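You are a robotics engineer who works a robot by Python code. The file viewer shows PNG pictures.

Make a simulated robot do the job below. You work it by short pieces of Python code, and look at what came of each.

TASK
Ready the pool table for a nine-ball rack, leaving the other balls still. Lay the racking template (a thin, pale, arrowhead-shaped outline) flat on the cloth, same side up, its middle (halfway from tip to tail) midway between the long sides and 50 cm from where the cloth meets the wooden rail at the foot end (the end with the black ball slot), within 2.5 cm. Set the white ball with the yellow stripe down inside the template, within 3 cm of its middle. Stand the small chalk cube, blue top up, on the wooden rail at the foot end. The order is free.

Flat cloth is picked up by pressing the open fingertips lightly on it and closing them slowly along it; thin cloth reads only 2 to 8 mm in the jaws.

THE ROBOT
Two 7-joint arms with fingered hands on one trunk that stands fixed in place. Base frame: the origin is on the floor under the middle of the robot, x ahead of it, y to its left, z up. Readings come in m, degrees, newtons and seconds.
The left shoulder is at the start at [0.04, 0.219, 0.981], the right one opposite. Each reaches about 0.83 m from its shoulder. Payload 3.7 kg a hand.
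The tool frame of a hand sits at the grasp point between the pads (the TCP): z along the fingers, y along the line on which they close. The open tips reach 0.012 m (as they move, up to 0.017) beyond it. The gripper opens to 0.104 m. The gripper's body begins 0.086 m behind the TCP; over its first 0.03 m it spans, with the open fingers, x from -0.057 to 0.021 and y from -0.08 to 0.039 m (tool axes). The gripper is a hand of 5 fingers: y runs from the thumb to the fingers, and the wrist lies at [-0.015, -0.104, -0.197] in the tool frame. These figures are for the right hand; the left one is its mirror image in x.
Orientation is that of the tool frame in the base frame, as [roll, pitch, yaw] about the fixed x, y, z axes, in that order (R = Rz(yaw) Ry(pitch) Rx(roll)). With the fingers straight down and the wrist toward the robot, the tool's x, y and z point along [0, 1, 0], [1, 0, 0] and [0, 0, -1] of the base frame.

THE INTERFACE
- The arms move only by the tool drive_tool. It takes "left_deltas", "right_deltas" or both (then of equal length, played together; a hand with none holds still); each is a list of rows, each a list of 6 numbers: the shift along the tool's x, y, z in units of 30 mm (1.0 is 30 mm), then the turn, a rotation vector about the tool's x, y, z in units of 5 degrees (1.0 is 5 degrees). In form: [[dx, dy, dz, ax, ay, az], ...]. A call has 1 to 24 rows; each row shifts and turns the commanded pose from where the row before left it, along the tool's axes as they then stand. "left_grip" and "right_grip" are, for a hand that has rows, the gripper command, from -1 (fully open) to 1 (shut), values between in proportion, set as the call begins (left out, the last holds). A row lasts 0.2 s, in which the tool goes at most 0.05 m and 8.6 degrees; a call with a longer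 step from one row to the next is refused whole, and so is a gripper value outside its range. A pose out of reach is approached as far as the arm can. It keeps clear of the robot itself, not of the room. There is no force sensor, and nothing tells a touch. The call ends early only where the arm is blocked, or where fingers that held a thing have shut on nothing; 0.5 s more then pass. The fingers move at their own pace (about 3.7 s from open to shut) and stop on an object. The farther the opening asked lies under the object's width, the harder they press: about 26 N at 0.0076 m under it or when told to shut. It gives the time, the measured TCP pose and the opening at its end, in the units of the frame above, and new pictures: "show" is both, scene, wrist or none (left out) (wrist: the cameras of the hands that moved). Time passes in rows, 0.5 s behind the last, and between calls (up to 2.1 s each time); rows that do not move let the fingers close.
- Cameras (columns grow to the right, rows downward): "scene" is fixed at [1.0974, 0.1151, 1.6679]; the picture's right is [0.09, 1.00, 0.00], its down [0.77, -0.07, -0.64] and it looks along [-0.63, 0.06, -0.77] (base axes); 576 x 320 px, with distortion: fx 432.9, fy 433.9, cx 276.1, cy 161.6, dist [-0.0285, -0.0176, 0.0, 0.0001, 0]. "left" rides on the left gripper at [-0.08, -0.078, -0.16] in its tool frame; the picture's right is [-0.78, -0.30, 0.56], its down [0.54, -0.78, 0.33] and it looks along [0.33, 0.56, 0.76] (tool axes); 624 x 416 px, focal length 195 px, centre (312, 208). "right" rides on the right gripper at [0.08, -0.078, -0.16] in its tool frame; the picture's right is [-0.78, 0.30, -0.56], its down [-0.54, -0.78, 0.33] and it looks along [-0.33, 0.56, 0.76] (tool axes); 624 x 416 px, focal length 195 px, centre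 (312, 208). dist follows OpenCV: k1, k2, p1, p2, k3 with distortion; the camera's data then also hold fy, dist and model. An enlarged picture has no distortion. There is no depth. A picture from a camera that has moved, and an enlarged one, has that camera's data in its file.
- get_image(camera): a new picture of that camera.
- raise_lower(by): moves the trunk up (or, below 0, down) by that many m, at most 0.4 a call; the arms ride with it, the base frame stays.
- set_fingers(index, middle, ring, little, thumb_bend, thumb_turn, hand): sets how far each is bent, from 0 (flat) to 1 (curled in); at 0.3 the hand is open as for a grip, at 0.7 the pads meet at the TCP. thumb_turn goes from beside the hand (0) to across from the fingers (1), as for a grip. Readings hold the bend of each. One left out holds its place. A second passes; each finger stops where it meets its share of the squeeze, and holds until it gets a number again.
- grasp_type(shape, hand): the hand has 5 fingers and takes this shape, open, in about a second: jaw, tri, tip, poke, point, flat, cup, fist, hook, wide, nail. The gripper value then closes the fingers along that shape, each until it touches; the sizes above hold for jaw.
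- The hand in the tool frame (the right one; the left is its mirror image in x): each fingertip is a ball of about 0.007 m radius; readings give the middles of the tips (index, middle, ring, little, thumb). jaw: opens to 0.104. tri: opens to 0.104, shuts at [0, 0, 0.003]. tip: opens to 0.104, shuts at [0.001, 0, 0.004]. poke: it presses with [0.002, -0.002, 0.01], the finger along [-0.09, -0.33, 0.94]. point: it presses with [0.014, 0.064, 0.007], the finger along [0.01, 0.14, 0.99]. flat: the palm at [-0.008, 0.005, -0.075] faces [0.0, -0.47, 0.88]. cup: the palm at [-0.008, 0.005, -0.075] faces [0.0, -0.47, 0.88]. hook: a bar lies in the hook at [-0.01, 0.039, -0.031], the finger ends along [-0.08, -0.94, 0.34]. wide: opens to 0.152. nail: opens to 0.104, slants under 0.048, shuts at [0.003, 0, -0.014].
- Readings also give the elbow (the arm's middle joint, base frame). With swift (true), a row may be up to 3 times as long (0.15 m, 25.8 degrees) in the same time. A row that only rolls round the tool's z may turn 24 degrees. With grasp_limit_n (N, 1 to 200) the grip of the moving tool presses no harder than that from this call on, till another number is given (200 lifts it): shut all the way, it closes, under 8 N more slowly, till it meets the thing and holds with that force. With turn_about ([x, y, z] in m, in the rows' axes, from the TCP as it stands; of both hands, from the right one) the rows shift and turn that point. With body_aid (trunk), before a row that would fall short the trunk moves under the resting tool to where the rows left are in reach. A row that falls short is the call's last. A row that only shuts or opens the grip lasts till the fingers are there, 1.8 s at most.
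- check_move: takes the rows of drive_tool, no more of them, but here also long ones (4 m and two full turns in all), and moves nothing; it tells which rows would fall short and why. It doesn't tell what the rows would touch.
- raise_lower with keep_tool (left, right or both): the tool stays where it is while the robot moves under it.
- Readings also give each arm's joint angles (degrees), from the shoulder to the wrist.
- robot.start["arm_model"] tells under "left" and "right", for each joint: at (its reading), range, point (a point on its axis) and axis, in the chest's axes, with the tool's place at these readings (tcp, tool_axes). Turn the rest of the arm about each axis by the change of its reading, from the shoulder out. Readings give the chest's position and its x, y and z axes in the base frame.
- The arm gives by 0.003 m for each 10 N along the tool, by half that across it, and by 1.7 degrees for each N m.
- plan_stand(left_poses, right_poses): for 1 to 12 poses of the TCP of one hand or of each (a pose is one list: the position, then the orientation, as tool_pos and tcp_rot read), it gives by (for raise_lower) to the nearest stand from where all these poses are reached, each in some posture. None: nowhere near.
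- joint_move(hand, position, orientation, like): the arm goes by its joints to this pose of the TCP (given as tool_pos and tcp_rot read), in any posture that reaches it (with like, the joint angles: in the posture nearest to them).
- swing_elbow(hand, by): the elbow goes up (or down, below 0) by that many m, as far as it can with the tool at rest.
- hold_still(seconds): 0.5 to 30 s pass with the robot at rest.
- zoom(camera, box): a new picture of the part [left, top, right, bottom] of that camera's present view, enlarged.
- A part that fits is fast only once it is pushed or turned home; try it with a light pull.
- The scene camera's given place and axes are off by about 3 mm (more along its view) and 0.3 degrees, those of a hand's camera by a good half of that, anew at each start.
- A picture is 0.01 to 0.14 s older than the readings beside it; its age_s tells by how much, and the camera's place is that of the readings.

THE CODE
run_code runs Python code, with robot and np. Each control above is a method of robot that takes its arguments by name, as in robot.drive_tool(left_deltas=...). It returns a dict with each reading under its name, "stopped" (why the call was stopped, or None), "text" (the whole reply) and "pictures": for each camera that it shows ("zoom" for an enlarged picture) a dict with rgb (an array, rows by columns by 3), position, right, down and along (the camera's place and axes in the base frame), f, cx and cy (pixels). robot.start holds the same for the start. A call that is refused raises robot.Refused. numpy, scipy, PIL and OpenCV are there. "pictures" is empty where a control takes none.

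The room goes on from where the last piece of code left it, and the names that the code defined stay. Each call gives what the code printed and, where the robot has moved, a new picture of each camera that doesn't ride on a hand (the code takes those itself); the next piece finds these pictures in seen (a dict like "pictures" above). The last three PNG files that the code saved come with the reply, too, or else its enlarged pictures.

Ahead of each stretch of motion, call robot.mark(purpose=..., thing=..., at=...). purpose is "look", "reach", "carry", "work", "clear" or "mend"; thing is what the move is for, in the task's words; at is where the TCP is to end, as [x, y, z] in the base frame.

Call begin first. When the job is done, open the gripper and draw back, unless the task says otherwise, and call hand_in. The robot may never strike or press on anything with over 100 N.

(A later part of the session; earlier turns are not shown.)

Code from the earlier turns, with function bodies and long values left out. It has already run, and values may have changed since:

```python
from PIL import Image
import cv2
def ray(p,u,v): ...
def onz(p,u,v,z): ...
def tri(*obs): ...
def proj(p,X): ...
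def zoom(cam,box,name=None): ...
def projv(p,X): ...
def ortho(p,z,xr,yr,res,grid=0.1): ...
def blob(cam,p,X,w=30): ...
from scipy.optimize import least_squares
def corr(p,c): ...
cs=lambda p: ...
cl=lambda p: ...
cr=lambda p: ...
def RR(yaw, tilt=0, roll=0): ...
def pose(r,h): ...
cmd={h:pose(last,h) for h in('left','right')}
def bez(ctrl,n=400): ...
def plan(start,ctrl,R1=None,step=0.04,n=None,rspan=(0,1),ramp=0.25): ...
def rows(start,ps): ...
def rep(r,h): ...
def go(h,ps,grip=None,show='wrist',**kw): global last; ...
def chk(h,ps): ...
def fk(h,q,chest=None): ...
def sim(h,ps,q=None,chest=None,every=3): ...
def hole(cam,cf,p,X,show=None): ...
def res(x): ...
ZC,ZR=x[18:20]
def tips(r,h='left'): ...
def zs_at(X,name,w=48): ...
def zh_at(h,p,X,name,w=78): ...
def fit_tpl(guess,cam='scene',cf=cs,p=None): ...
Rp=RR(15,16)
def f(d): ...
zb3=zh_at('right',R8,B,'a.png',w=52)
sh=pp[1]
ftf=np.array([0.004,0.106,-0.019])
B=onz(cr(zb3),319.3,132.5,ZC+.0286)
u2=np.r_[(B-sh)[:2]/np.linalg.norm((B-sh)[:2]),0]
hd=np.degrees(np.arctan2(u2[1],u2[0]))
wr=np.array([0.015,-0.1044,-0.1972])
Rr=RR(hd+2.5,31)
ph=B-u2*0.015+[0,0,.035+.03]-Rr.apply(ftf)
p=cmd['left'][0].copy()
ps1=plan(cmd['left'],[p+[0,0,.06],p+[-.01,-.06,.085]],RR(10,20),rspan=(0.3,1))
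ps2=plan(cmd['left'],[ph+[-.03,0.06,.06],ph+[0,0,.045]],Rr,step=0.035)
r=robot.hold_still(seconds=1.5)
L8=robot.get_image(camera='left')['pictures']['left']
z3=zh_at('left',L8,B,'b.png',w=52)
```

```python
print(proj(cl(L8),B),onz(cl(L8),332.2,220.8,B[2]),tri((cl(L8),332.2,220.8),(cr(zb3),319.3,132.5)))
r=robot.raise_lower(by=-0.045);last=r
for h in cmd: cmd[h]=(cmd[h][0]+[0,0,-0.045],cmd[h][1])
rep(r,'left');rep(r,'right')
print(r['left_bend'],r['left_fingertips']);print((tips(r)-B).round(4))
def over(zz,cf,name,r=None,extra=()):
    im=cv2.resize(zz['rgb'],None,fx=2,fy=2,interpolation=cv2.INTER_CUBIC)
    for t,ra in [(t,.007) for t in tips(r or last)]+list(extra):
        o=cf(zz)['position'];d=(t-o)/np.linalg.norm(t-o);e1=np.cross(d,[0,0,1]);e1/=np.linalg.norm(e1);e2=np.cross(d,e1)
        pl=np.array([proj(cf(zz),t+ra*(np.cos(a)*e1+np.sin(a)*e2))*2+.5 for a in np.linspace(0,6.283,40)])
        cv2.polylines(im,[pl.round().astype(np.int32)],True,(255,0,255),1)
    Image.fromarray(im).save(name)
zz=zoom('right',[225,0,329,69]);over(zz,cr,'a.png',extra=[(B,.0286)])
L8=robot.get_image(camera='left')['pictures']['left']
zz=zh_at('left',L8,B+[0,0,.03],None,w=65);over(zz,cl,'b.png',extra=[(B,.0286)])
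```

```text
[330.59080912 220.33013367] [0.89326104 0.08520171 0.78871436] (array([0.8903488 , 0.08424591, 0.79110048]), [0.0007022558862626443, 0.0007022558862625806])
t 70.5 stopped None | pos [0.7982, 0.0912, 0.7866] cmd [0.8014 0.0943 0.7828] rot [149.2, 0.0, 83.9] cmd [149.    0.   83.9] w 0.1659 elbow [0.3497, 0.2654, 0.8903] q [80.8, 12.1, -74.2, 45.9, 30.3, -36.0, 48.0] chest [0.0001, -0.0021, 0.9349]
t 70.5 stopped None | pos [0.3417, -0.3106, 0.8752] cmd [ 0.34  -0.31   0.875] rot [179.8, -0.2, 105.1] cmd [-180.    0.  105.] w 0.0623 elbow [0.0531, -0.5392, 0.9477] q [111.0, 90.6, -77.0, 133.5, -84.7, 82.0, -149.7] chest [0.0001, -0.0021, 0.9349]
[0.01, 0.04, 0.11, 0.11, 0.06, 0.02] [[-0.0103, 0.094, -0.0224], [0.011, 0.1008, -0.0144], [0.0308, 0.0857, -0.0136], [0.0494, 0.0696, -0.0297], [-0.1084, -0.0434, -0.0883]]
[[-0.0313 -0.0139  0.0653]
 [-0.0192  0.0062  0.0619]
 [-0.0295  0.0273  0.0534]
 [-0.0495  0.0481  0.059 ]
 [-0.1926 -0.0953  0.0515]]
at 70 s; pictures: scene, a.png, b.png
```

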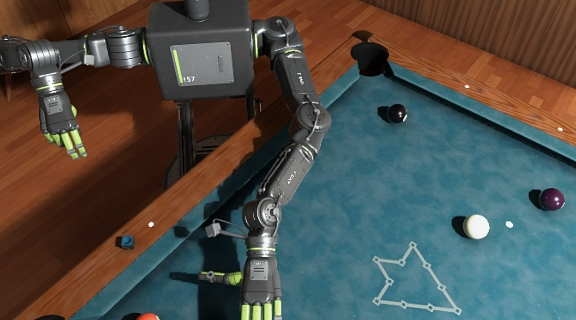

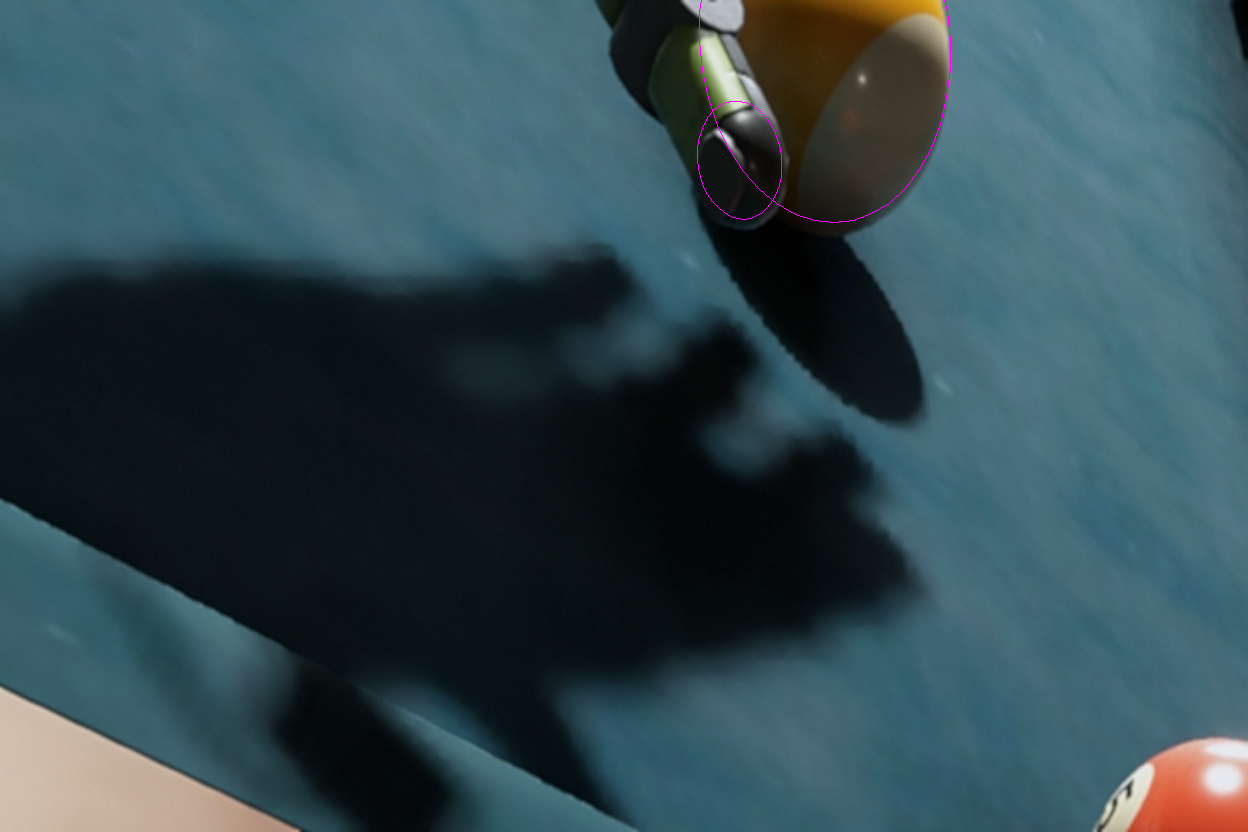

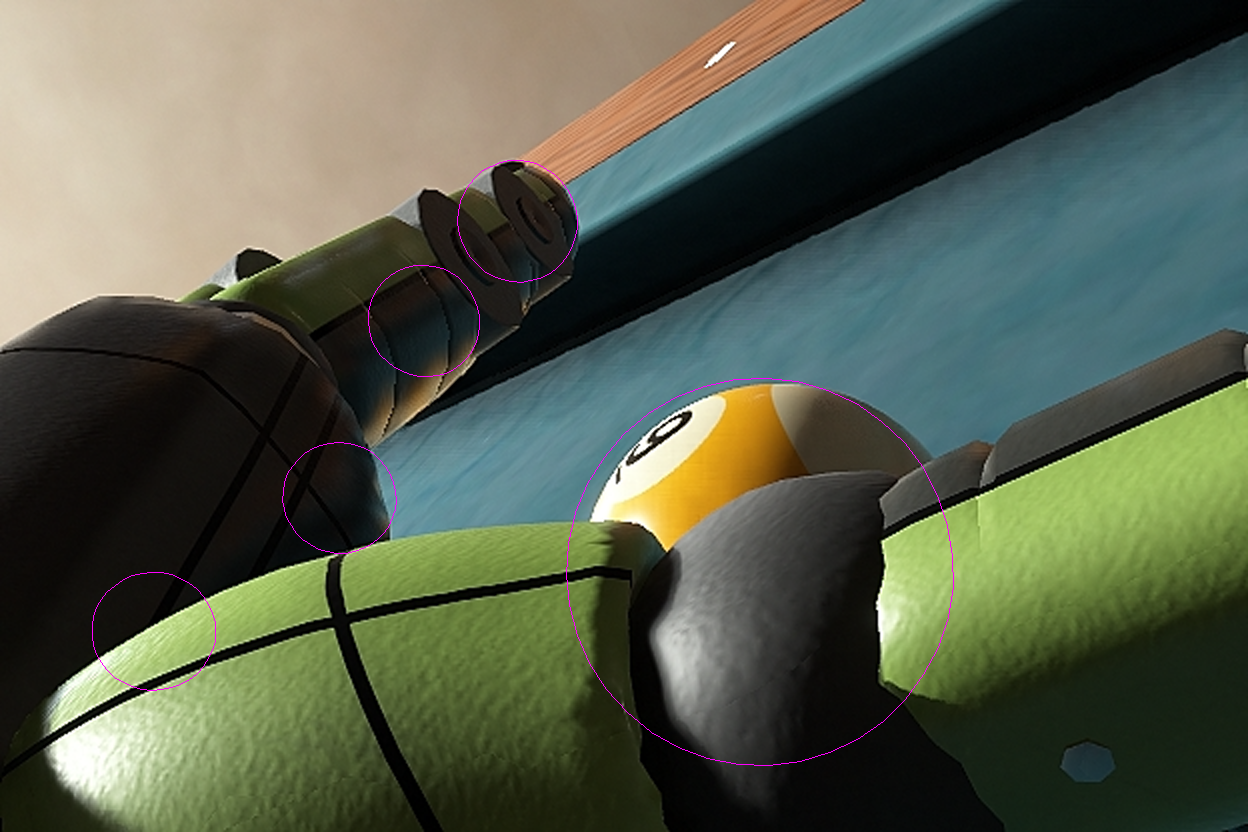

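```python
Bl=np.array([0.8938,0.0855,ZC+.0286]);n2=np.array([-u2[1],u2[0],0])
def rel(r): 
    d=tips(r)-Bl;return (np.stack([d@u2,d@n2,d[:,2]],1)*1000).round(1)
d=Bl+u2*0.013+[0,0,.040]-tips(last)[1]
sh=fk('left',last['left_joint angles'])[2][1]
pt=cmd['left'][0]+d;print(d,np.linalg.norm(pt+Rr.apply(wr)-sh),np.linalg.norm(pose(last,'left')[0]+d+Rr.apply(wr)-sh))
a,b,pp=fk('left',last['left_joint angles']);print(a,np.linalg.norm(pp[5]+d-sh))
robot.mark(purpose='mend',thing='white ball with the yellow stripe',at=[float(v) for v in pt])
r=go('left',plan(cmd['left'],[pt+[0,0,.012],pt],n=6))
print(r['left_bend'],r['left_fingertips']);print(rel(r))
L8=r['pictures']['left']
zz=zh_at('left',L8,Bl+[0,0,.02],None,w=52);over(zz,cl,'b.png',extra=[(Bl,.0286)])
zz=zoom('right',[225,0,329,69]);over(zz,cr,'a.png',extra=[(Bl,.0286)])
```

```text
[ 0.02852407 -0.01016191 -0.02186859] 0.612939954426203 0.6099269180372247
[0.79661004 0.08899097 0.78774474] 0.6087508602934447
t 72.1 stopped None | pos [0.8283, 0.082, 0.7636] cmd [0.8299 0.0842 0.761 ] rot [149.2, 0.0, 83.9] cmd [149.    0.   83.9] w 0.1659 elbow [0.353, 0.1905, 0.9006] q [82.3, -1.9, -72.4, 16.7, 41.7, -22.8, 31.7] chest [0.0002, -0.0025, 0.9348]
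[0.01, 0.04, 0.03, 0.0, 0.06, 0.02] [[-0.0103, 0.094, -0.0224], [0.011, 0.1008, -0.0144], [0.0315, 0.0943, -0.0198], [0.052, 0.075, -0.0348], [-0.1084, -0.0434, -0.0883]]
[[   5.4  -20.5   42.3]
 [  14.4    1.2   38.9]
 [   5.2   21.3   40.2]
 [ -19.9   40.7   43.2]
 [-142.  -125.1   28.5]]
at 72 s; pictures: scene, b.png, a.png
```

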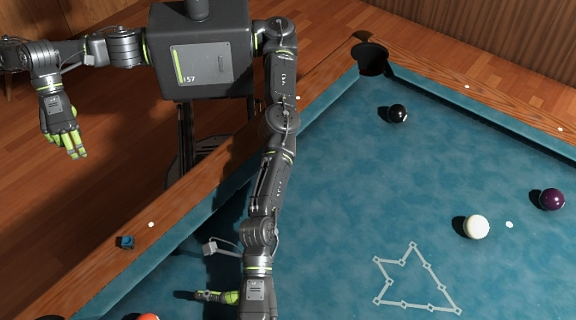

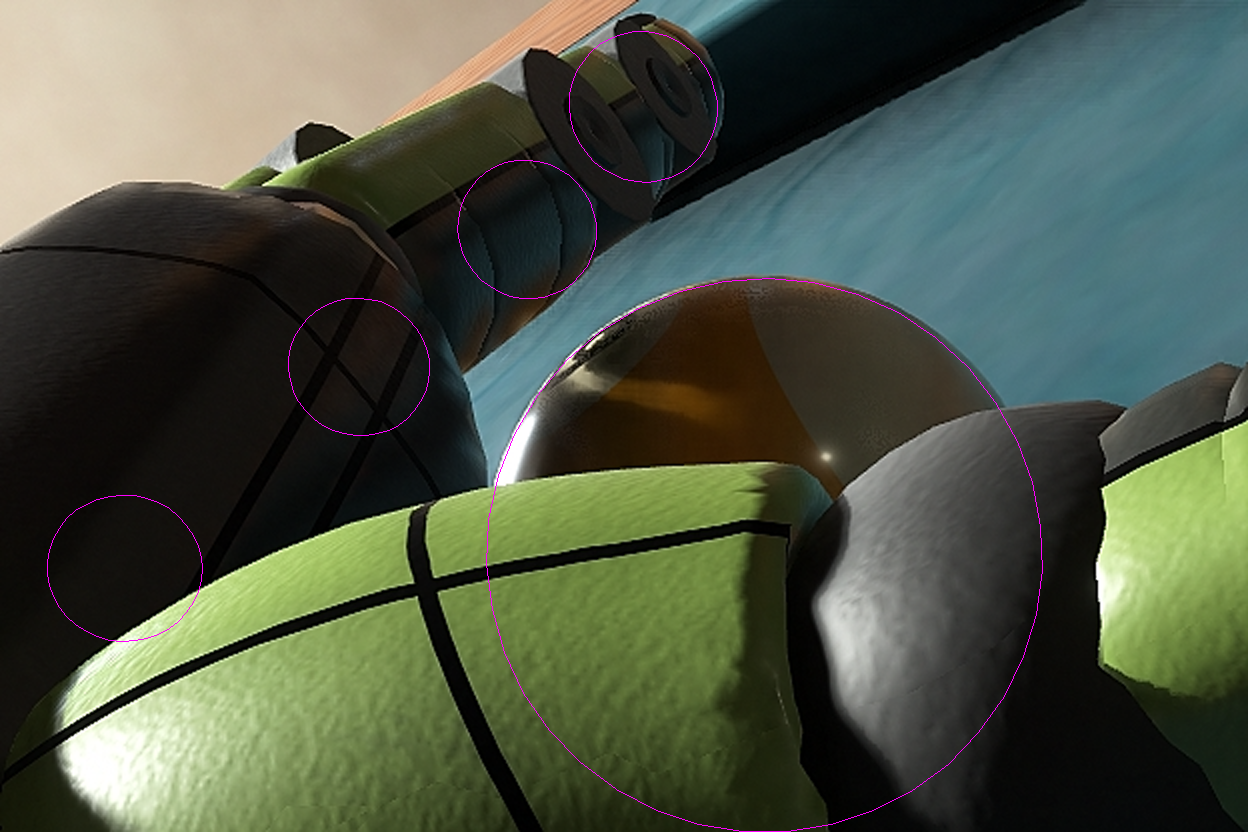

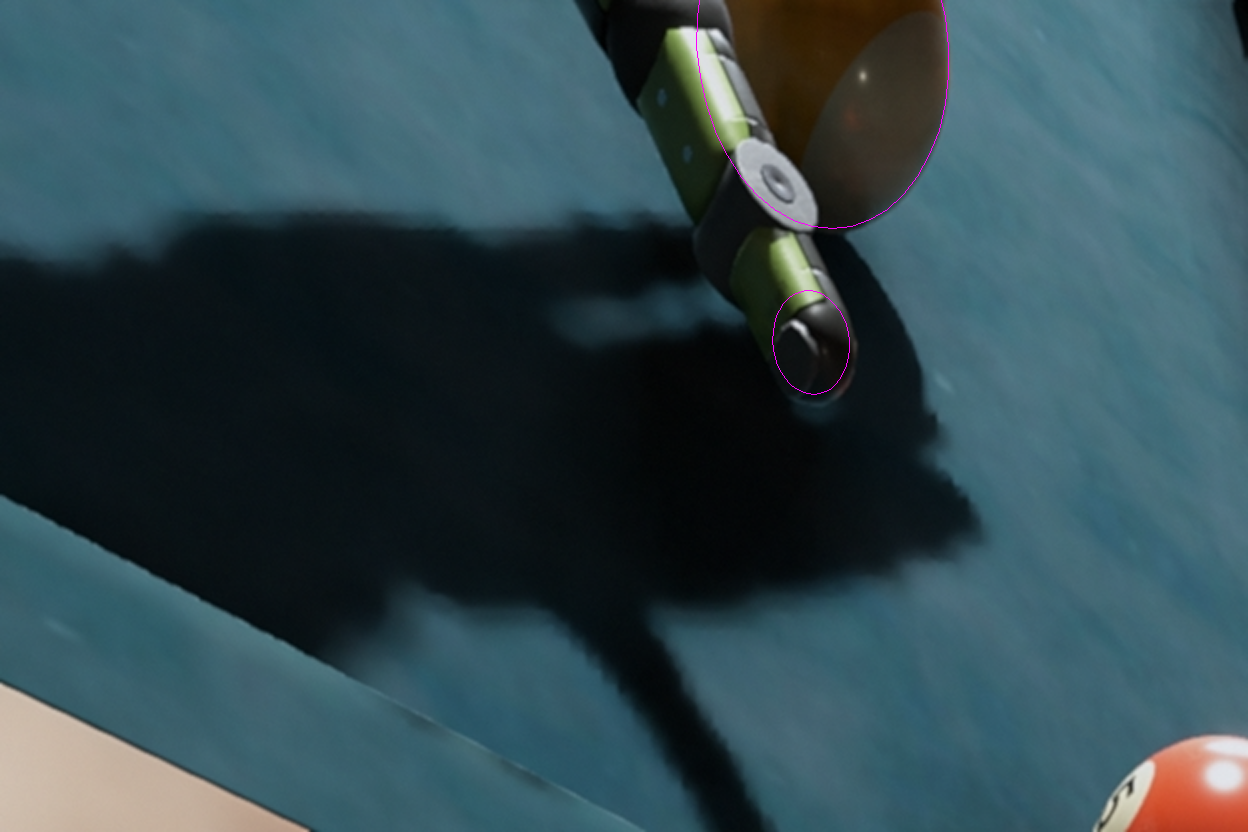

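```python
p=cmd['left'][0].copy()
r=go('left',plan(cmd['left'],[p-u2*.0008-n2*.0008+[0,0,-.0065]],n=3),grasp_limit_n=4)
print(r['left_bend'],r['left_fingertips']);print(rel(r))
L8=r['pictures']['left']
zz=zh_at('left',L8,Bl+[0,0,.02],None,w=52);over(zz,cl,'b.png',extra=[(Bl,.0286)])
zz=zoom('right',[225,0,329,69]);over(zz,cr,'a.png',extra=[(Bl,.0286)])
```

```text
t 73.1 stopped None | pos [0.8281, 0.0806, 0.7573] cmd [0.829  0.0835 0.7545] rot [149.2, -0.1, 83.9] cmd [149.    0.   83.9] w 0.1649 elbow [0.35, 0.1871, 0.8994] q [81.8, -2.3, -72.5, 16.1, 41.2, -22.1, 32.0] chest [0.0002, -0.0024, 0.9348]
[0.0, 0.04, 0.03, 0.0, 0.06, 0.05] [[-0.0109, 0.0959, -0.0229], [0.011, 0.1008, -0.0144], [0.0315, 0.0943, -0.0198], [0.052, 0.075, -0.0348], [-0.1087, -0.0404, -0.0895]]
[[   6.8  -22.6   37.3]
 [  14.4   -0.3   32.6]
 [   5.2   19.8   33.9]
 [ -19.9   39.2   37. ]
 [-140.  -126.8   24.6]]
at 73 s; pictures: scene, b.png, a.png
```

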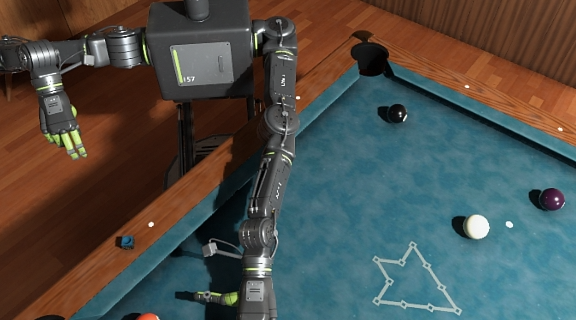

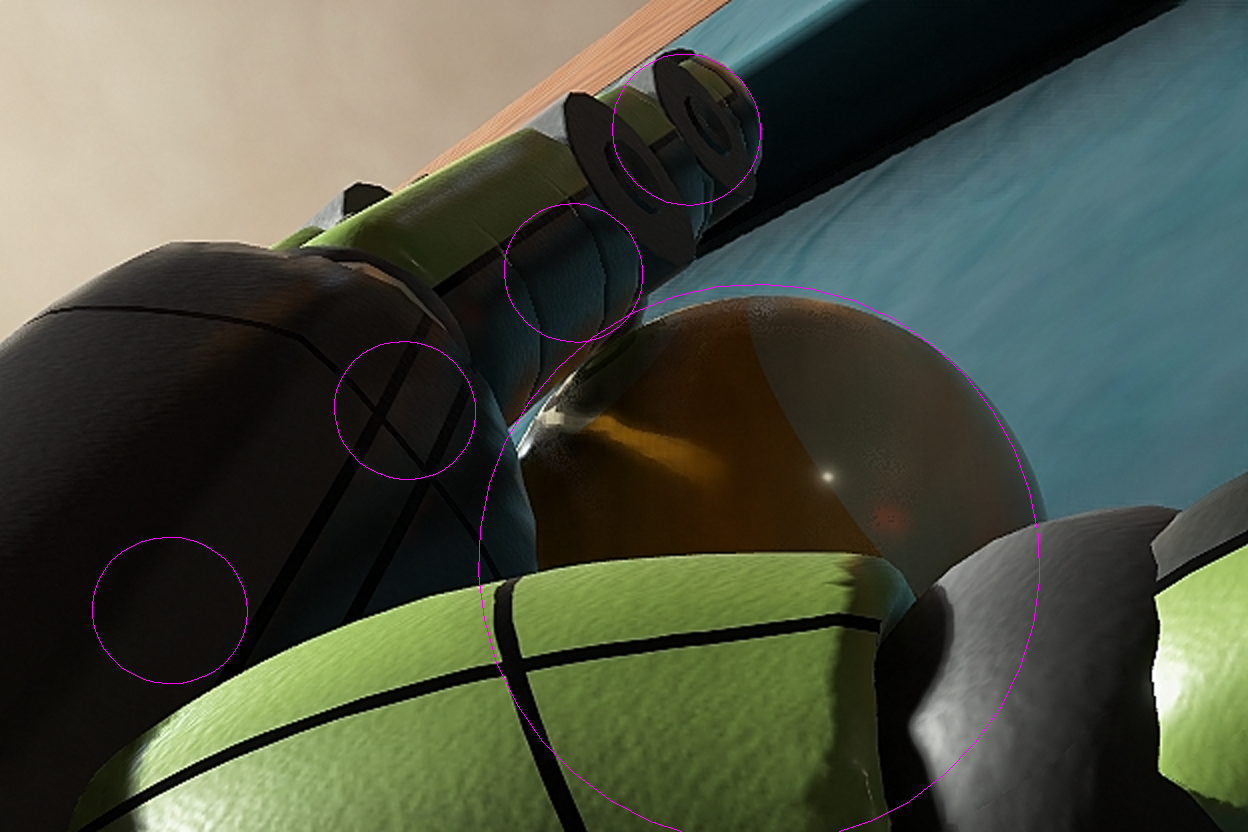

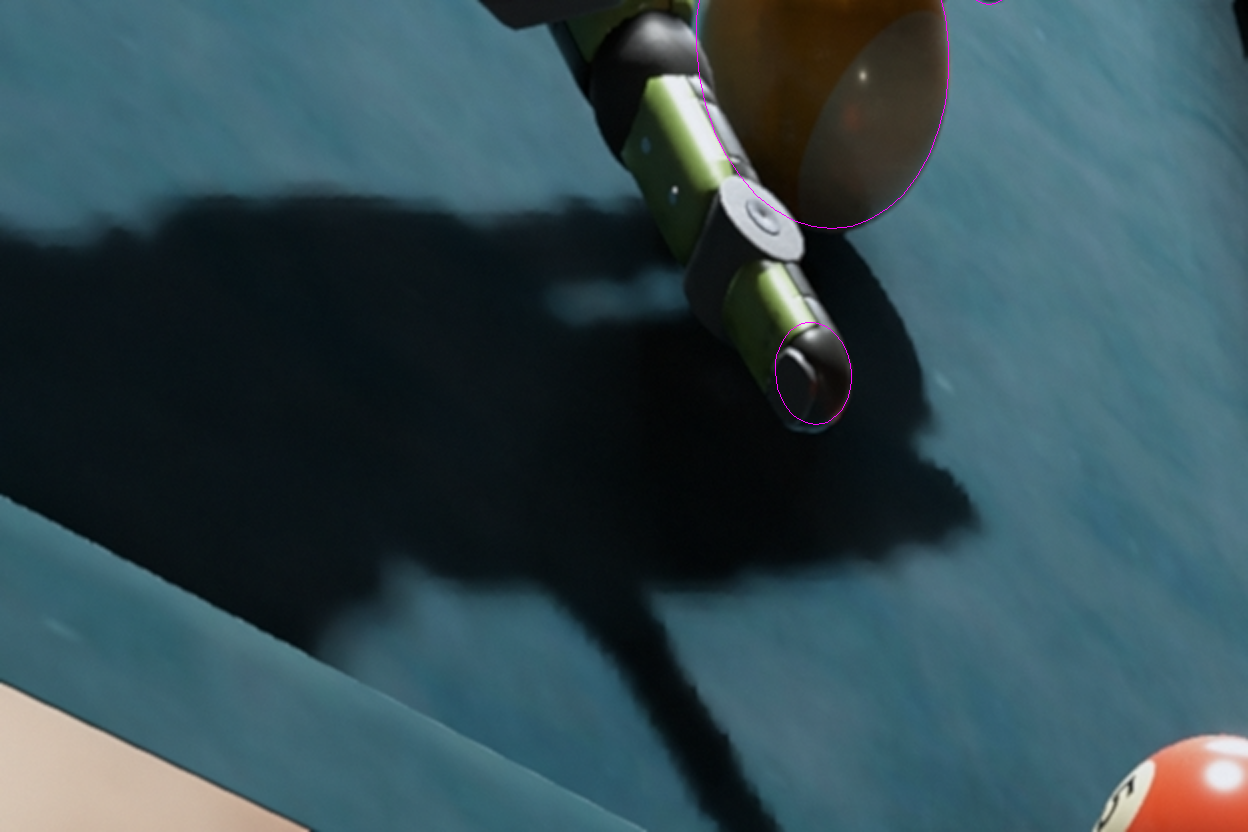

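```python
p=cmd['left'][0].copy();p_ext=p.copy()
ps=[(p-u2*b/1000+[0,0,z/1000],Rr) for b,z in ((2,-1.8),(10,-1.8),(26,-0.5),(42,10),(45,14))]
robot.mark(purpose='mend',thing='white ball with the yellow stripe',at=[float(v) for v in ps[-1][0]])
r=go('left',ps)
print(r['left_bend'],r['left_fingertips']);print(rel(r))
L8=r['pictures']['left']
zzl=zh_at('left',L8,Bl+[0,0,.02],None,w=78);over(zzl,cl,'b.png',extra=[(Bl,.0286)])
zzr=zoom('right',[180,0,336,104]);over(zzr,cr,'a.png',extra=[(Bl,.0286)])
```

```text
t 74.6 stopped None | pos [0.7825, 0.0878, 0.7704] cmd [0.7845 0.0902 0.7685] rot [149.1, -0.1, 83.6] cmd [149.   -0.   83.9] w 0.1646 elbow [0.3435, 0.2824, 0.8813] q [78.8, 15.3, -75.9, 53.4, 25.9, -38.2, 54.1] chest [0.0001, -0.0021, 0.9354]
[0.0, 0.04, 0.03, 0.0, 0.08, 0.05] [[-0.0109, 0.0959, -0.0229], [0.011, 0.1008, -0.0144], [0.0315, 0.0943, -0.0198], [0.052, 0.075, -0.0348], [-0.1088, -0.039, -0.0926]]
[[ -39.5  -22.7   50.6]
 [ -31.8   -0.4   45.8]
 [ -40.9   19.7   47.2]
 [ -65.9   39.3   50.2]
 [-187.2 -126.3   40.9]]
at 75 s; pictures: scene, b.png, a.png
```

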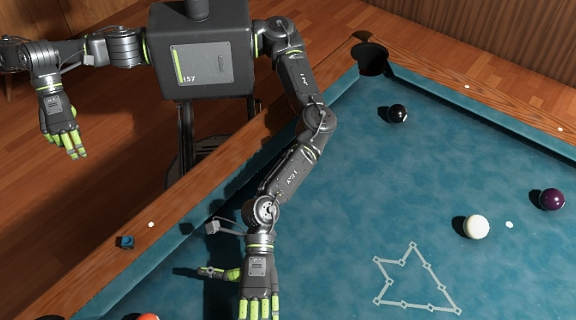

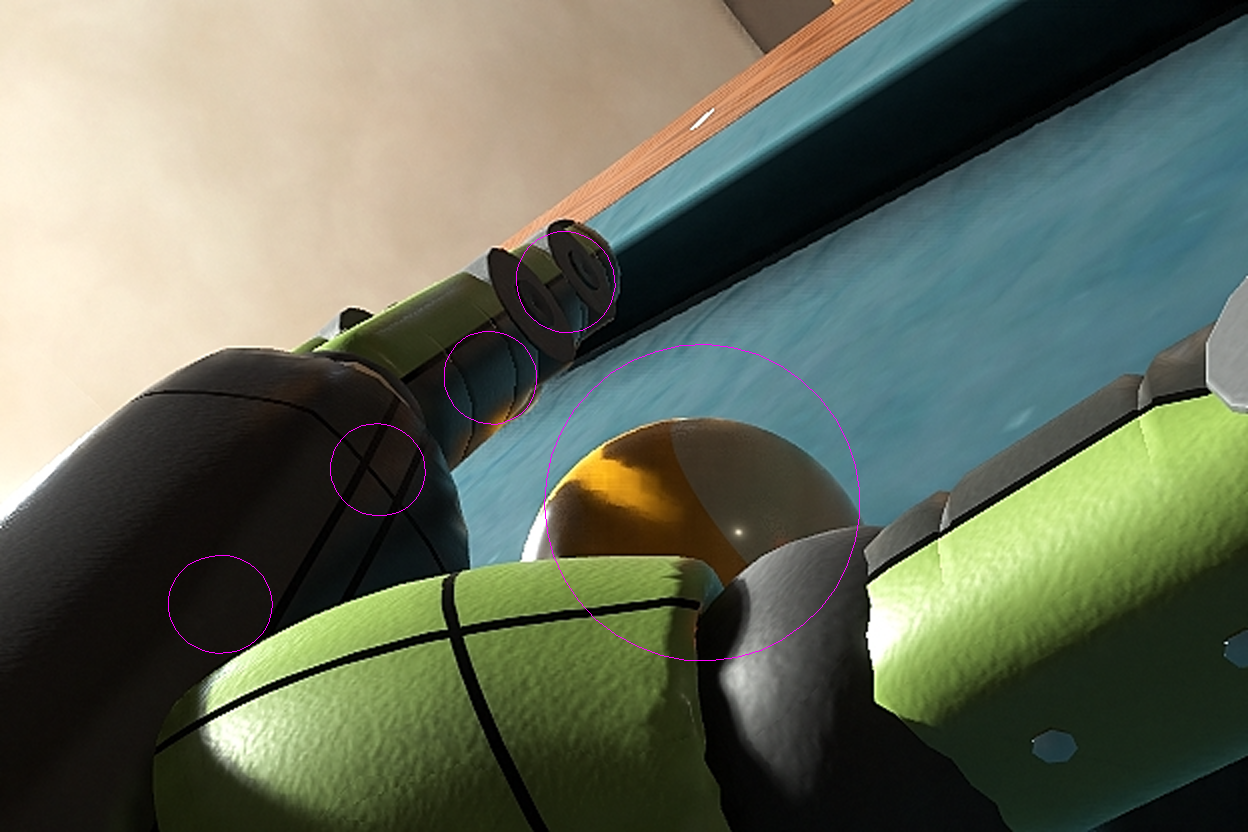

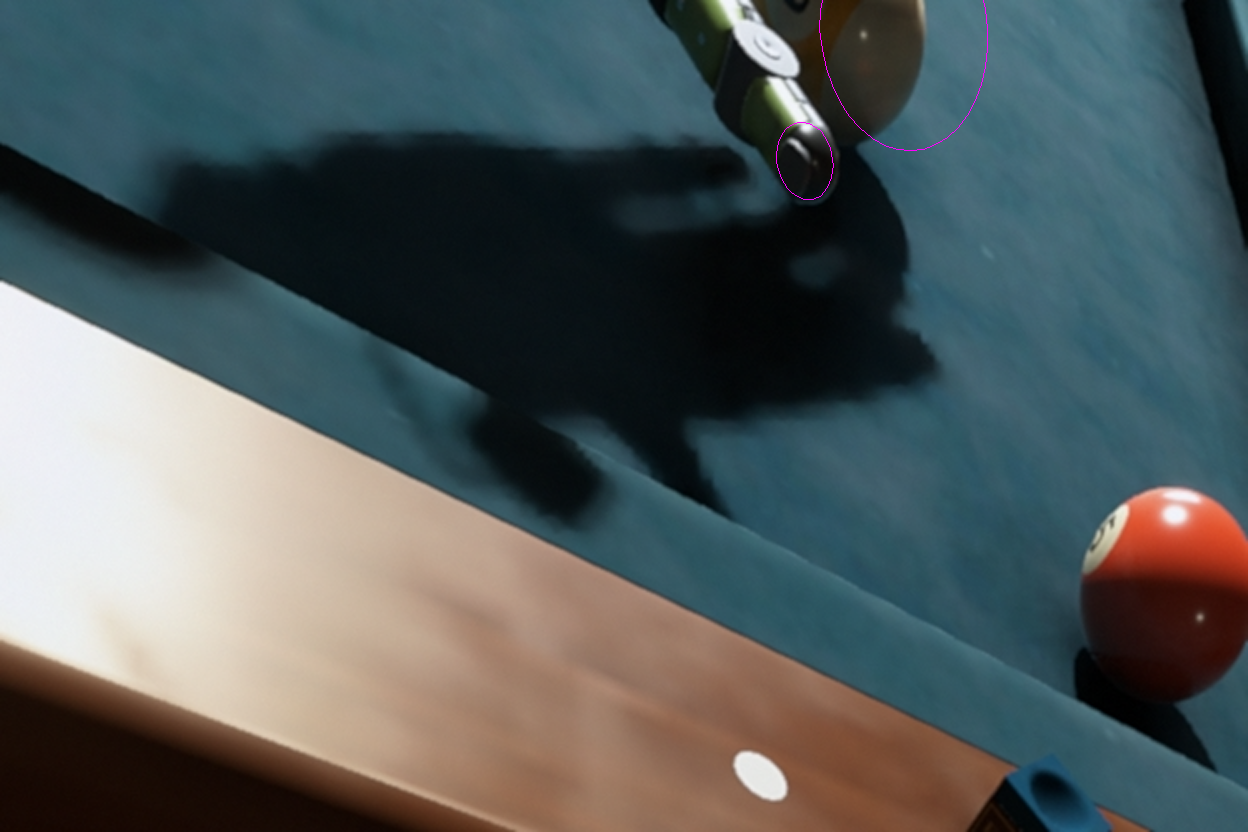

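```python
def fitball(sets,x0):
    rs=[ray(c,(u-.5)/2,(v-.5)/2) for c,pl in sets for u,v in pl]
    s=least_squares(lambda x:[np.linalg.norm(np.cross(np.r_[x,ZC+.0286]-o,d))-.0286 for o,d in rs],x0[:2])
    return np.r_[s.x,ZC+.0286],np.abs(s.fun).max()
B2,e=fitball([(cl(zzl),[(524,555),(560,478),(620,432),(690,418),(780,440),(830,480),(858,522)])],Bl-u2*.03);print(B2,e,(B2-Bl)@u2,(B2-Bl)@n2)
print(fitball([(cr(zzr),[(923,5),(926,45),(912,100),(885,130),(850,145)])],Bl-u2*.03))
zzl=zh_at('left',L8,Bl+[0,0,.02],None,w=78);over(zzl,cl,'b.png',extra=[(B2,.0286)])
zzr=zoom('right',[180,0,336,104]);over(zzr,cr,'a.png',extra=[(B2,.0286)])
for tl in (16,20,25):
    w_=RR(hd+4,tl).apply(wr);print(tl,np.sqrt(.605**2-(sh[2]-.789-w_[2])**2)+np.linalg.norm(w_[:2]))
print(np.linalg.norm((B2-sh)[:2]))
```

```text
[0.8533479  0.08755873 0.78871436] 0.0007757140795961008 -0.04030593858080509 -0.004005218230311331
(array([0.85722082, 0.08751367, 0.78871436]), np.float64(0.00039529667326127643))
16 0.7602856710916006
20 0.771223914886238
25 0.7834574979052203
0.8241598165077971
at 75 s; pictures: b.png, a.png
```

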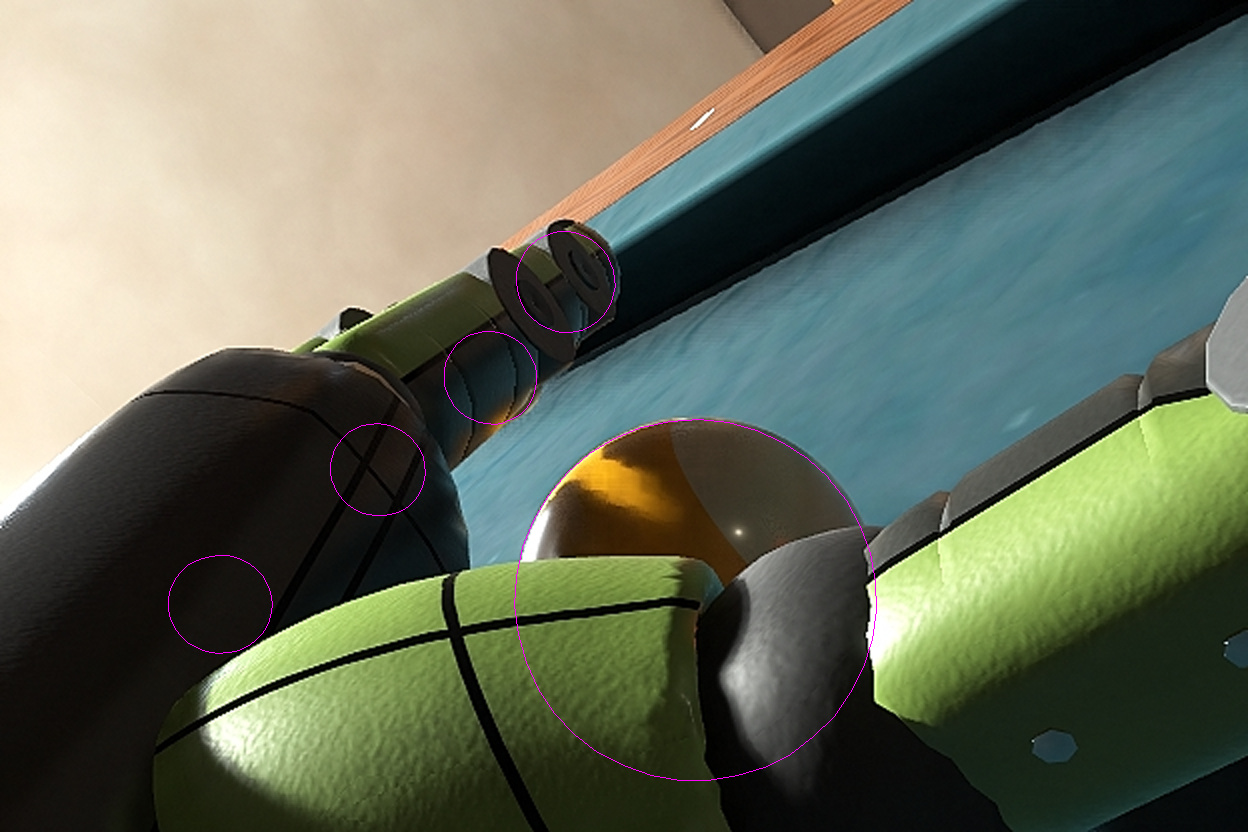

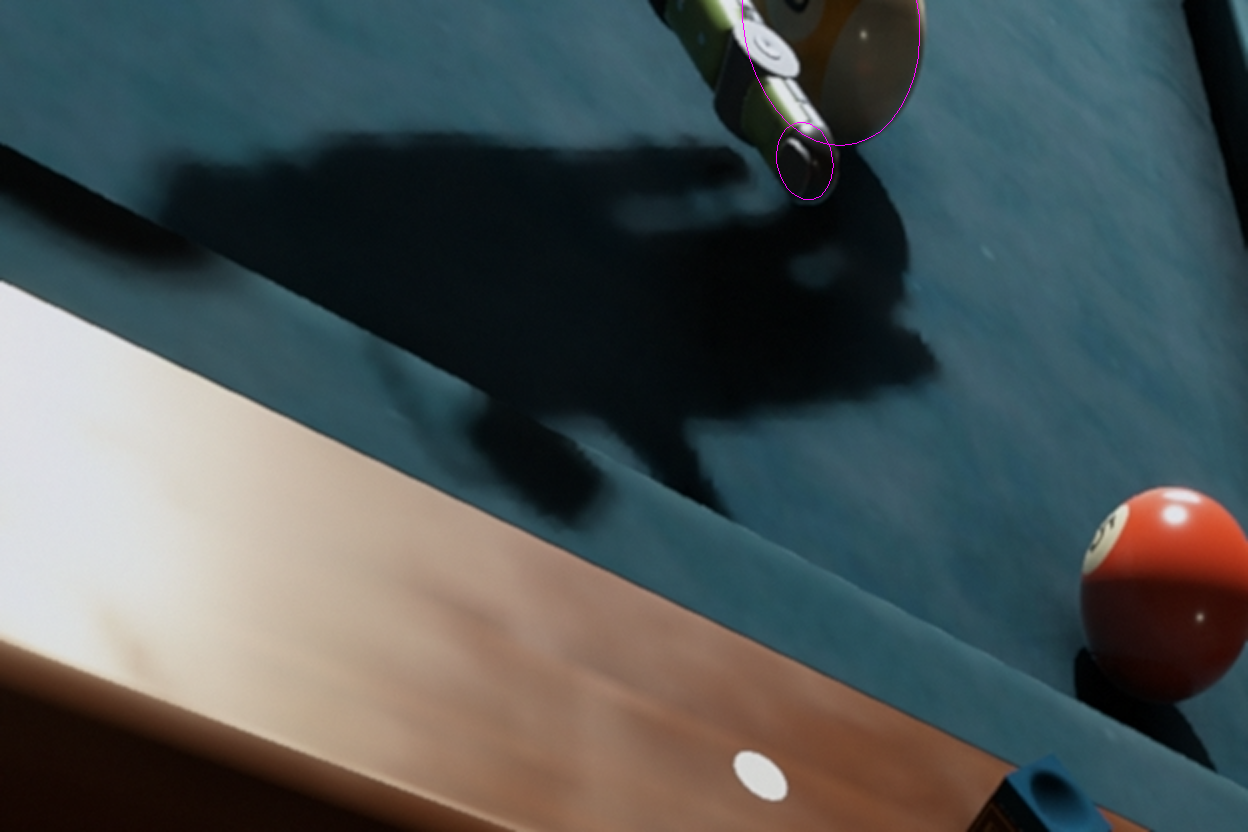

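```python
Bl=np.array([0.854,0.0872,ZC+.0286])
d=Bl+u2*0.052+[0,0,.0322]-tips(last)[1];pt=cmd['left'][0]+d-[0,0,.0008]
robot.mark(purpose='mend',thing='white ball with the yellow stripe',at=[float(v) for v in pt])
r=go('left',plan(cmd['left'],[pt+[0,0,.018]-u2*.005,pt+[0,0,.014],pt],n=8,ramp=.4))
print(r['left_bend'],r['left_fingertips']);print(rel(r))
L8=r['pictures']['left']
zzl=zh_at('left',L8,Bl+[0,0,.02],None,w=78);over(zzl,cl,'b.png',extra=[(Bl,.0286)])
zzr=zoom('right',[215,0,319,69]);over(zzr,cr,'a.png',extra=[(Bl,.0286)])
```

```text
t 76.6 stopped None | pos [0.825, 0.0769, 0.7566] cmd [0.8276 0.0799 0.754 ] rot [149.1, -0.1, 83.5] cmd [149.   -0.   83.9] w 0.1647 elbow [0.3536, 0.1948, 0.895] q [81.5, -1.0, -74.7, 19.4, 39.9, -23.0, 35.6] chest [0.0002, -0.0025, 0.9354]
[0.0, 0.04, 0.03, 0.0, 0.08, 0.03] [[-0.0109, 0.0959, -0.0229], [0.011, 0.1008, -0.0144], [0.0315, 0.0943, -0.0198], [0.052, 0.075, -0.0348], [-0.1077, -0.0371, -0.0967]]
[[  43.7  -23.    36.8]
 [  51.5   -0.8   32. ]
 [  42.4   19.4   33.4]
 [  17.4   39.    36.4]
 [-104.6 -125.2   31.6]]
at 77 s; pictures: scene, b.png, a.png
```

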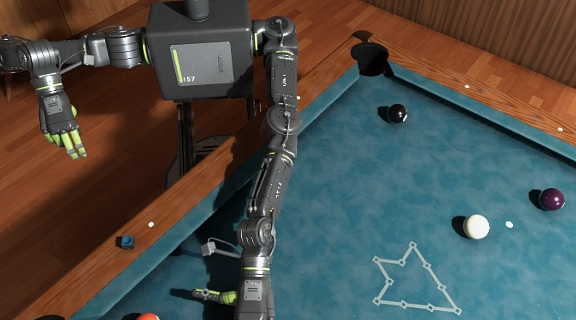

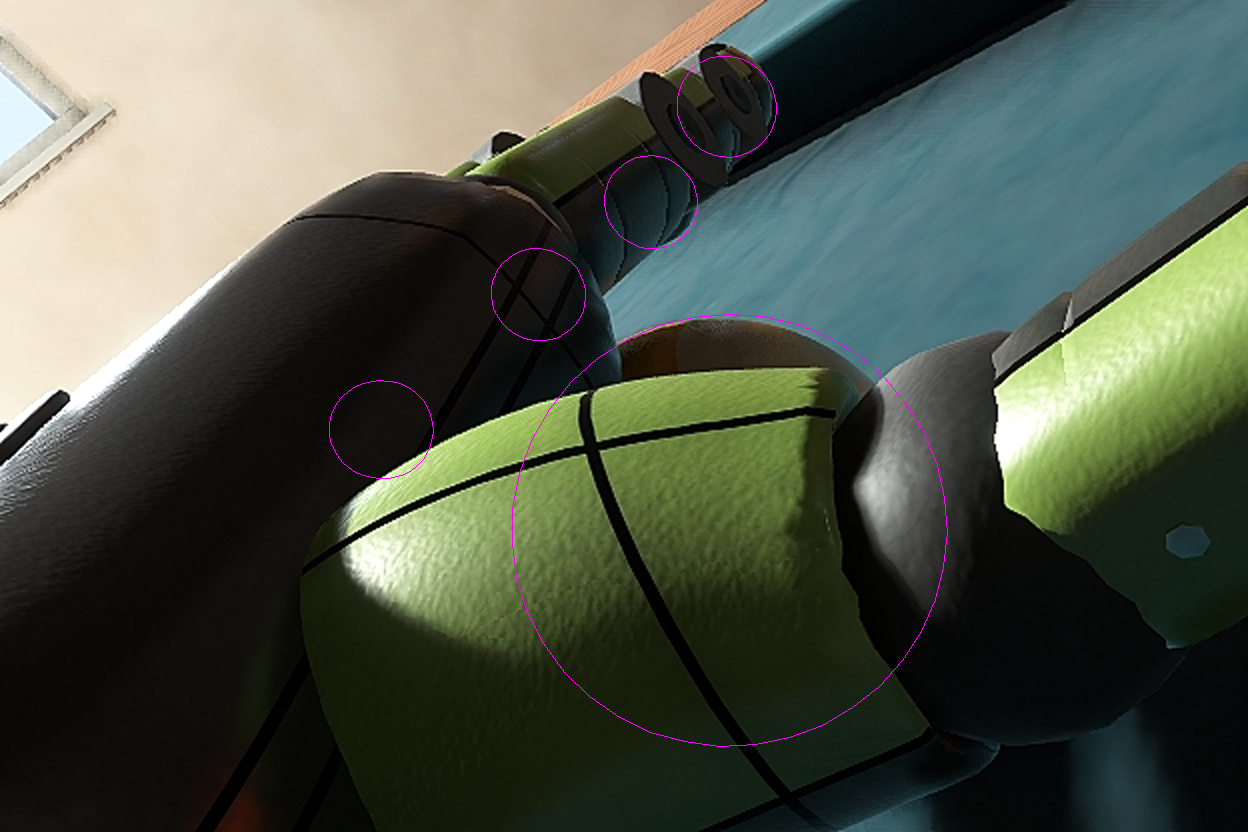

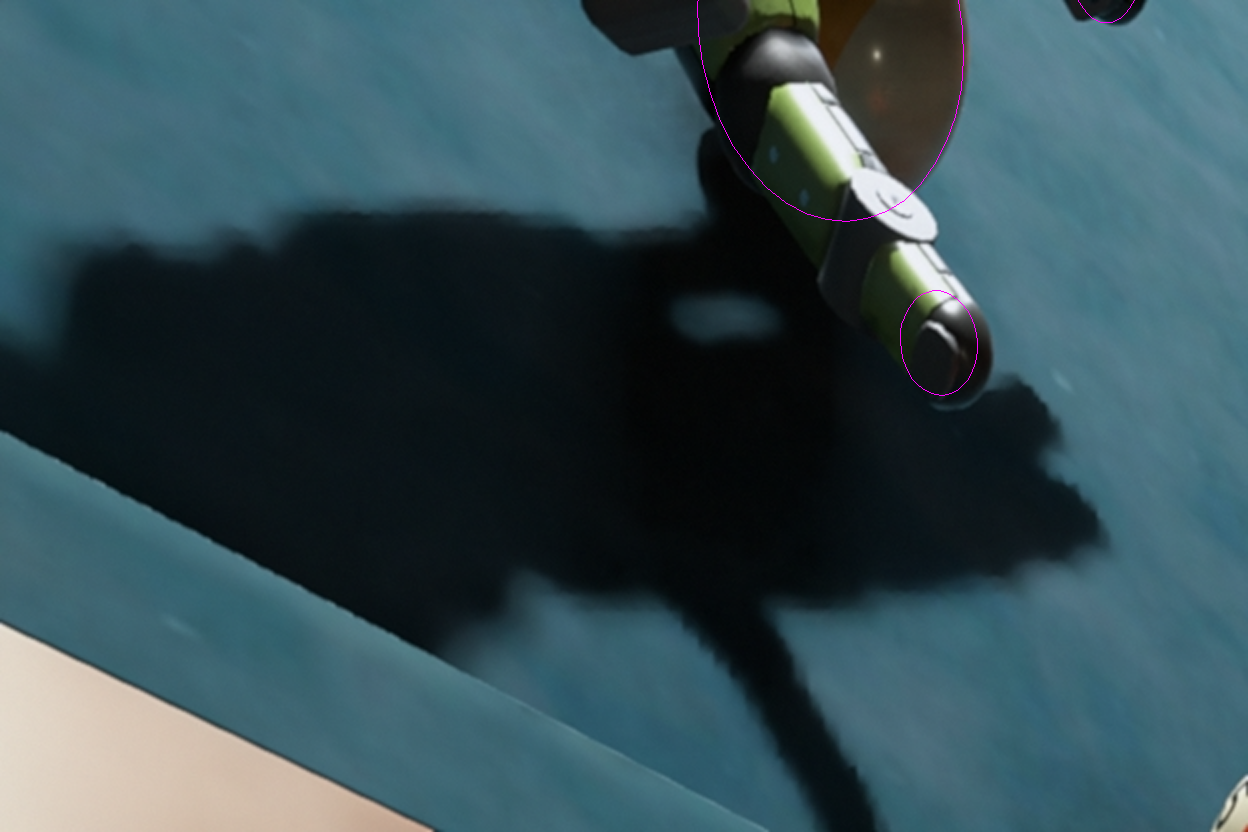

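```python
p=cmd['left'][0].copy()
ps=[(p-u2*b/1000+[0,0,z/1000],Rr) for b,z in ((2,-2.2),(10,-2.5),(23,-2.5),(35,-2.2),(40,-2.0))]
robot.mark(purpose='mend',thing='white ball with the yellow stripe',at=[float(v) for v in p-u2*.12+[0,0,.015]])
r=go('left',ps)
print(r['left_bend'],r['left_fingertips']);print(rel(r))
L8=r['pictures']['left']
zzl=zh_at('left',L8,Bl+[0,0,.02],None,w=78);over(zzl,cl,'b.png',extra=[(Bl-u2*.02,.0286)])
zzr=zoom('right',[180,0,336,104]);over(zzr,cr,'a.png',extra=[(Bl-u2*.02,.0286)])
```

```text
t 78.0 stopped None | pos [0.7845, 0.0828, 0.7541] cmd [0.7881 0.0858 0.752 ] rot [149.1, -0.1, 83.6] cmd [149.   -0.   83.9] w 0.165 elbow [0.344, 0.2757, 0.8759] q [78.4, 13.8, -78.0, 50.7, 24.8, -36.0, 56.4] chest [0.0001, -0.002, 0.9347]
[0.0, 0.04, 0.03, 0.0, 0.07, 0.02] [[-0.0109, 0.0959, -0.0229], [0.011, 0.1008, -0.0144], [0.0315, 0.0943, -0.0198], [0.052, 0.075, -0.0348], [-0.108, -0.0377, -0.0978]]
[[   2.8  -23.    34.3]
 [  10.6   -0.8   29.5]
 [   1.4   19.3   30.9]
 [ -23.6   38.9   33.9]
 [-146.4 -125.9   29.8]]
at 78 s; pictures: scene, b.png, a.png
```

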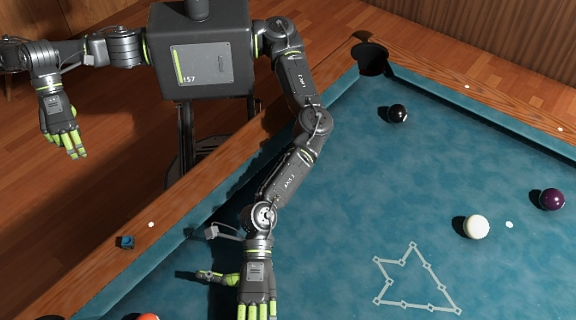

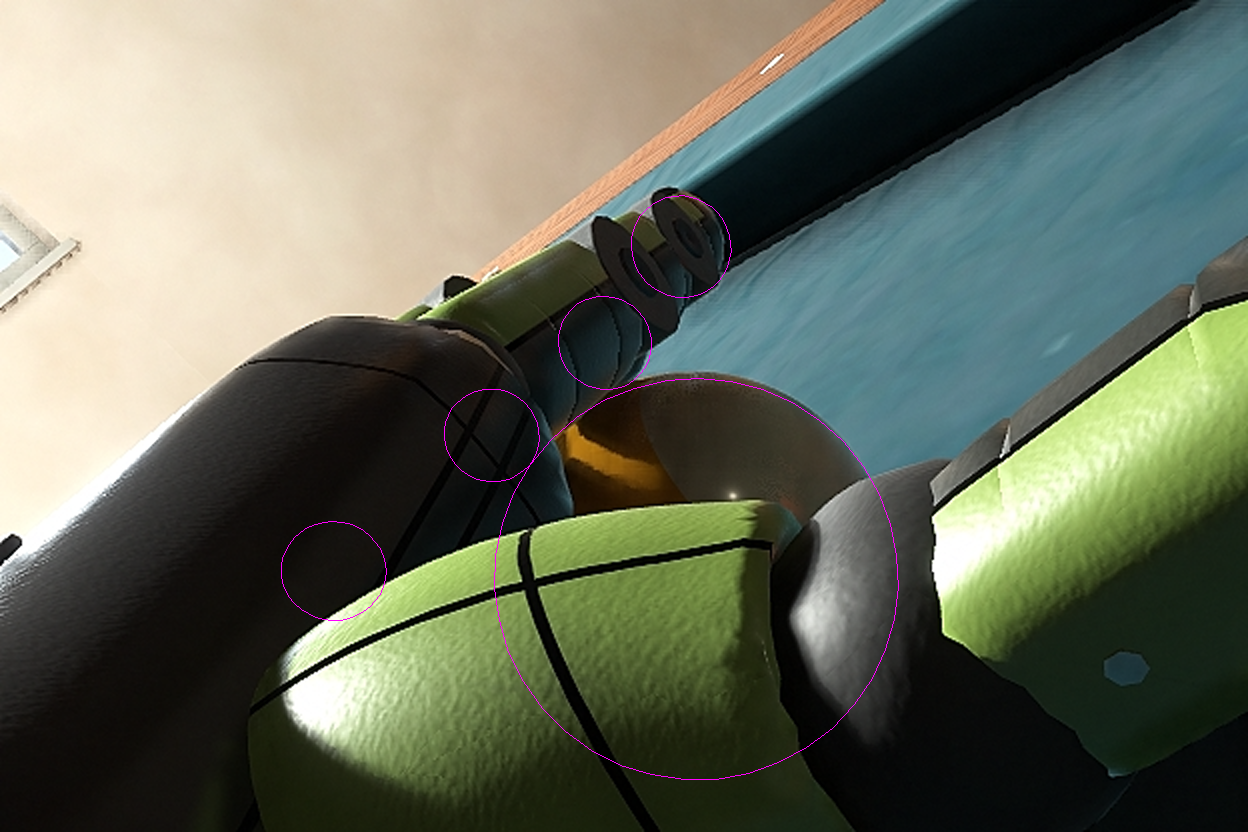

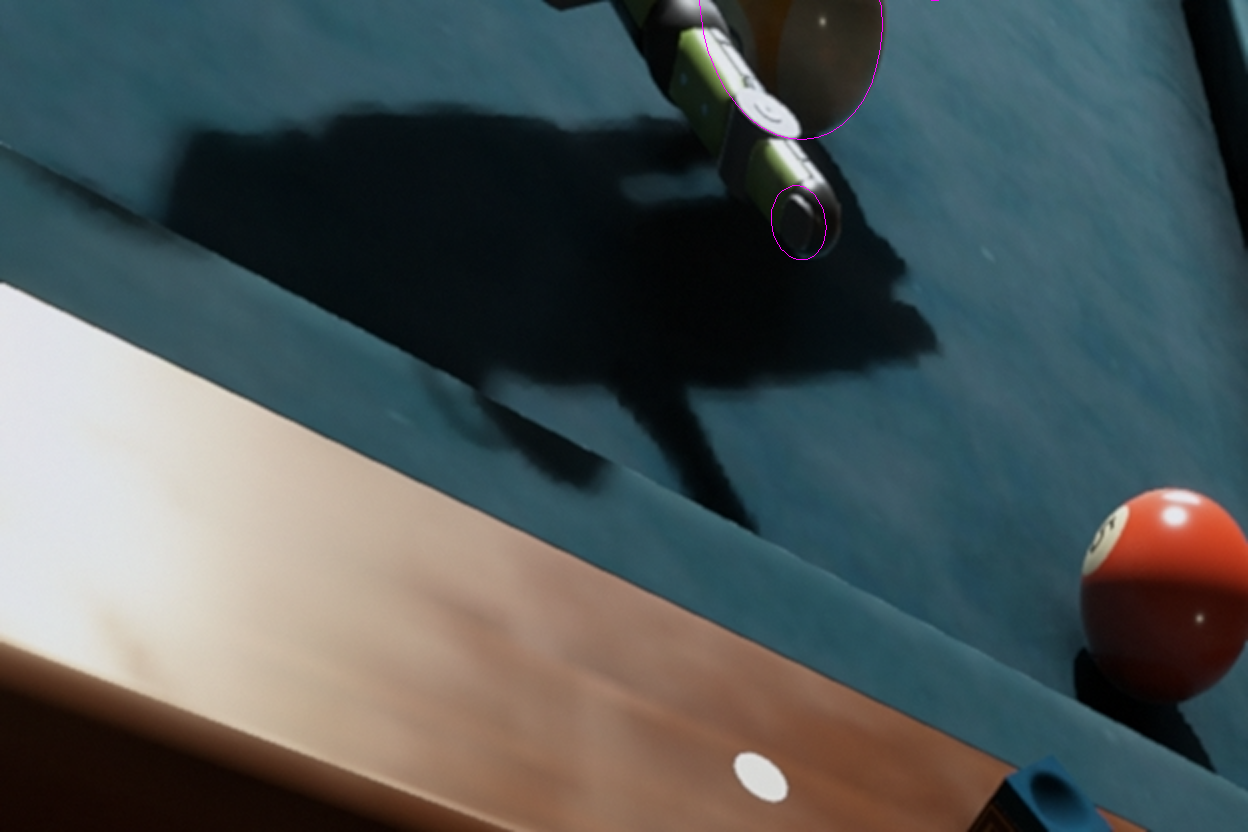

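```python
p=cmd['left'][0].copy()
ps=[(p-u2*b/1000+[0,0,z/1000],Rr) for b,z in ((10,0.3),(30,0.9),(54,2.4),(74,14),(80,34))]
Rg=RR(hd+4,16)
hov=Bl-u2*0.085+[0,0,.065]
ps+=plan(ps[-1],[ps[-1][0]+[0,0,.04],hov],Rg,step=0.022,ramp=.2)
robot.mark(purpose='mend',thing='white ball with the yellow stripe',at=[float(v) for v in hov])
if 'every row' in chk('left',ps)['text']:
    r=go('left',ps)
    print(r['left_bend'],r['left_fingertips']);print(rel(r))
    L8=r['pictures']['left']
    zzl=zh_at('left',L8,Bl-u2*.08,None,w=78);over(zzl,cl,'b.png',extra=[(Bl-u2*.08,.0286)])
    zzr=zoom('right',[180,0,336,104]);over(zzr,cr,'a.png',extra=[(Bl-u2*.08,.0286)])
```

```text
every row is in reach
left fingertips at the last pose, as now bent (base frame): [[0.852, 0.079, 0.905], [0.861, 0.1, 0.898], [0.855, 0.122, 0.902], [0.834, 0.144, 0.911], [0.696, -0.005, 0.94]]
t 81.0 stopped None | pos [0.7681, 0.0981, 0.8549] cmd [0.77   0.0999 0.8537] rot [164.0, -0.2, 85.1] cmd [164.    0.   85.4] w 0.165 elbow [0.3593, 0.2508, 0.9533] q [91.9, 9.3, -71.2, 40.3, 52.5, -55.8, 29.4] chest [0.0001, -0.0021, 0.9351]
[0.0, 0.04, 0.04, 0.0, 0.07, 0.02] [[-0.0109, 0.0959, -0.0229], [0.011, 0.1008, -0.0144], [0.0315, 0.0943, -0.0198], [0.052, 0.075, -0.0348], [-0.108, -0.0377, -0.0978]]
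[[  -0.2   -7.6  114.6]
 [   5.5   14.8  107.9]
 [  -3.6   34.7  111.3]
 [ -27.5   53.7  120.5]
 [-142.7 -114.2  149.4]]
at 81 s; pictures: scene, b.png, a.png
```

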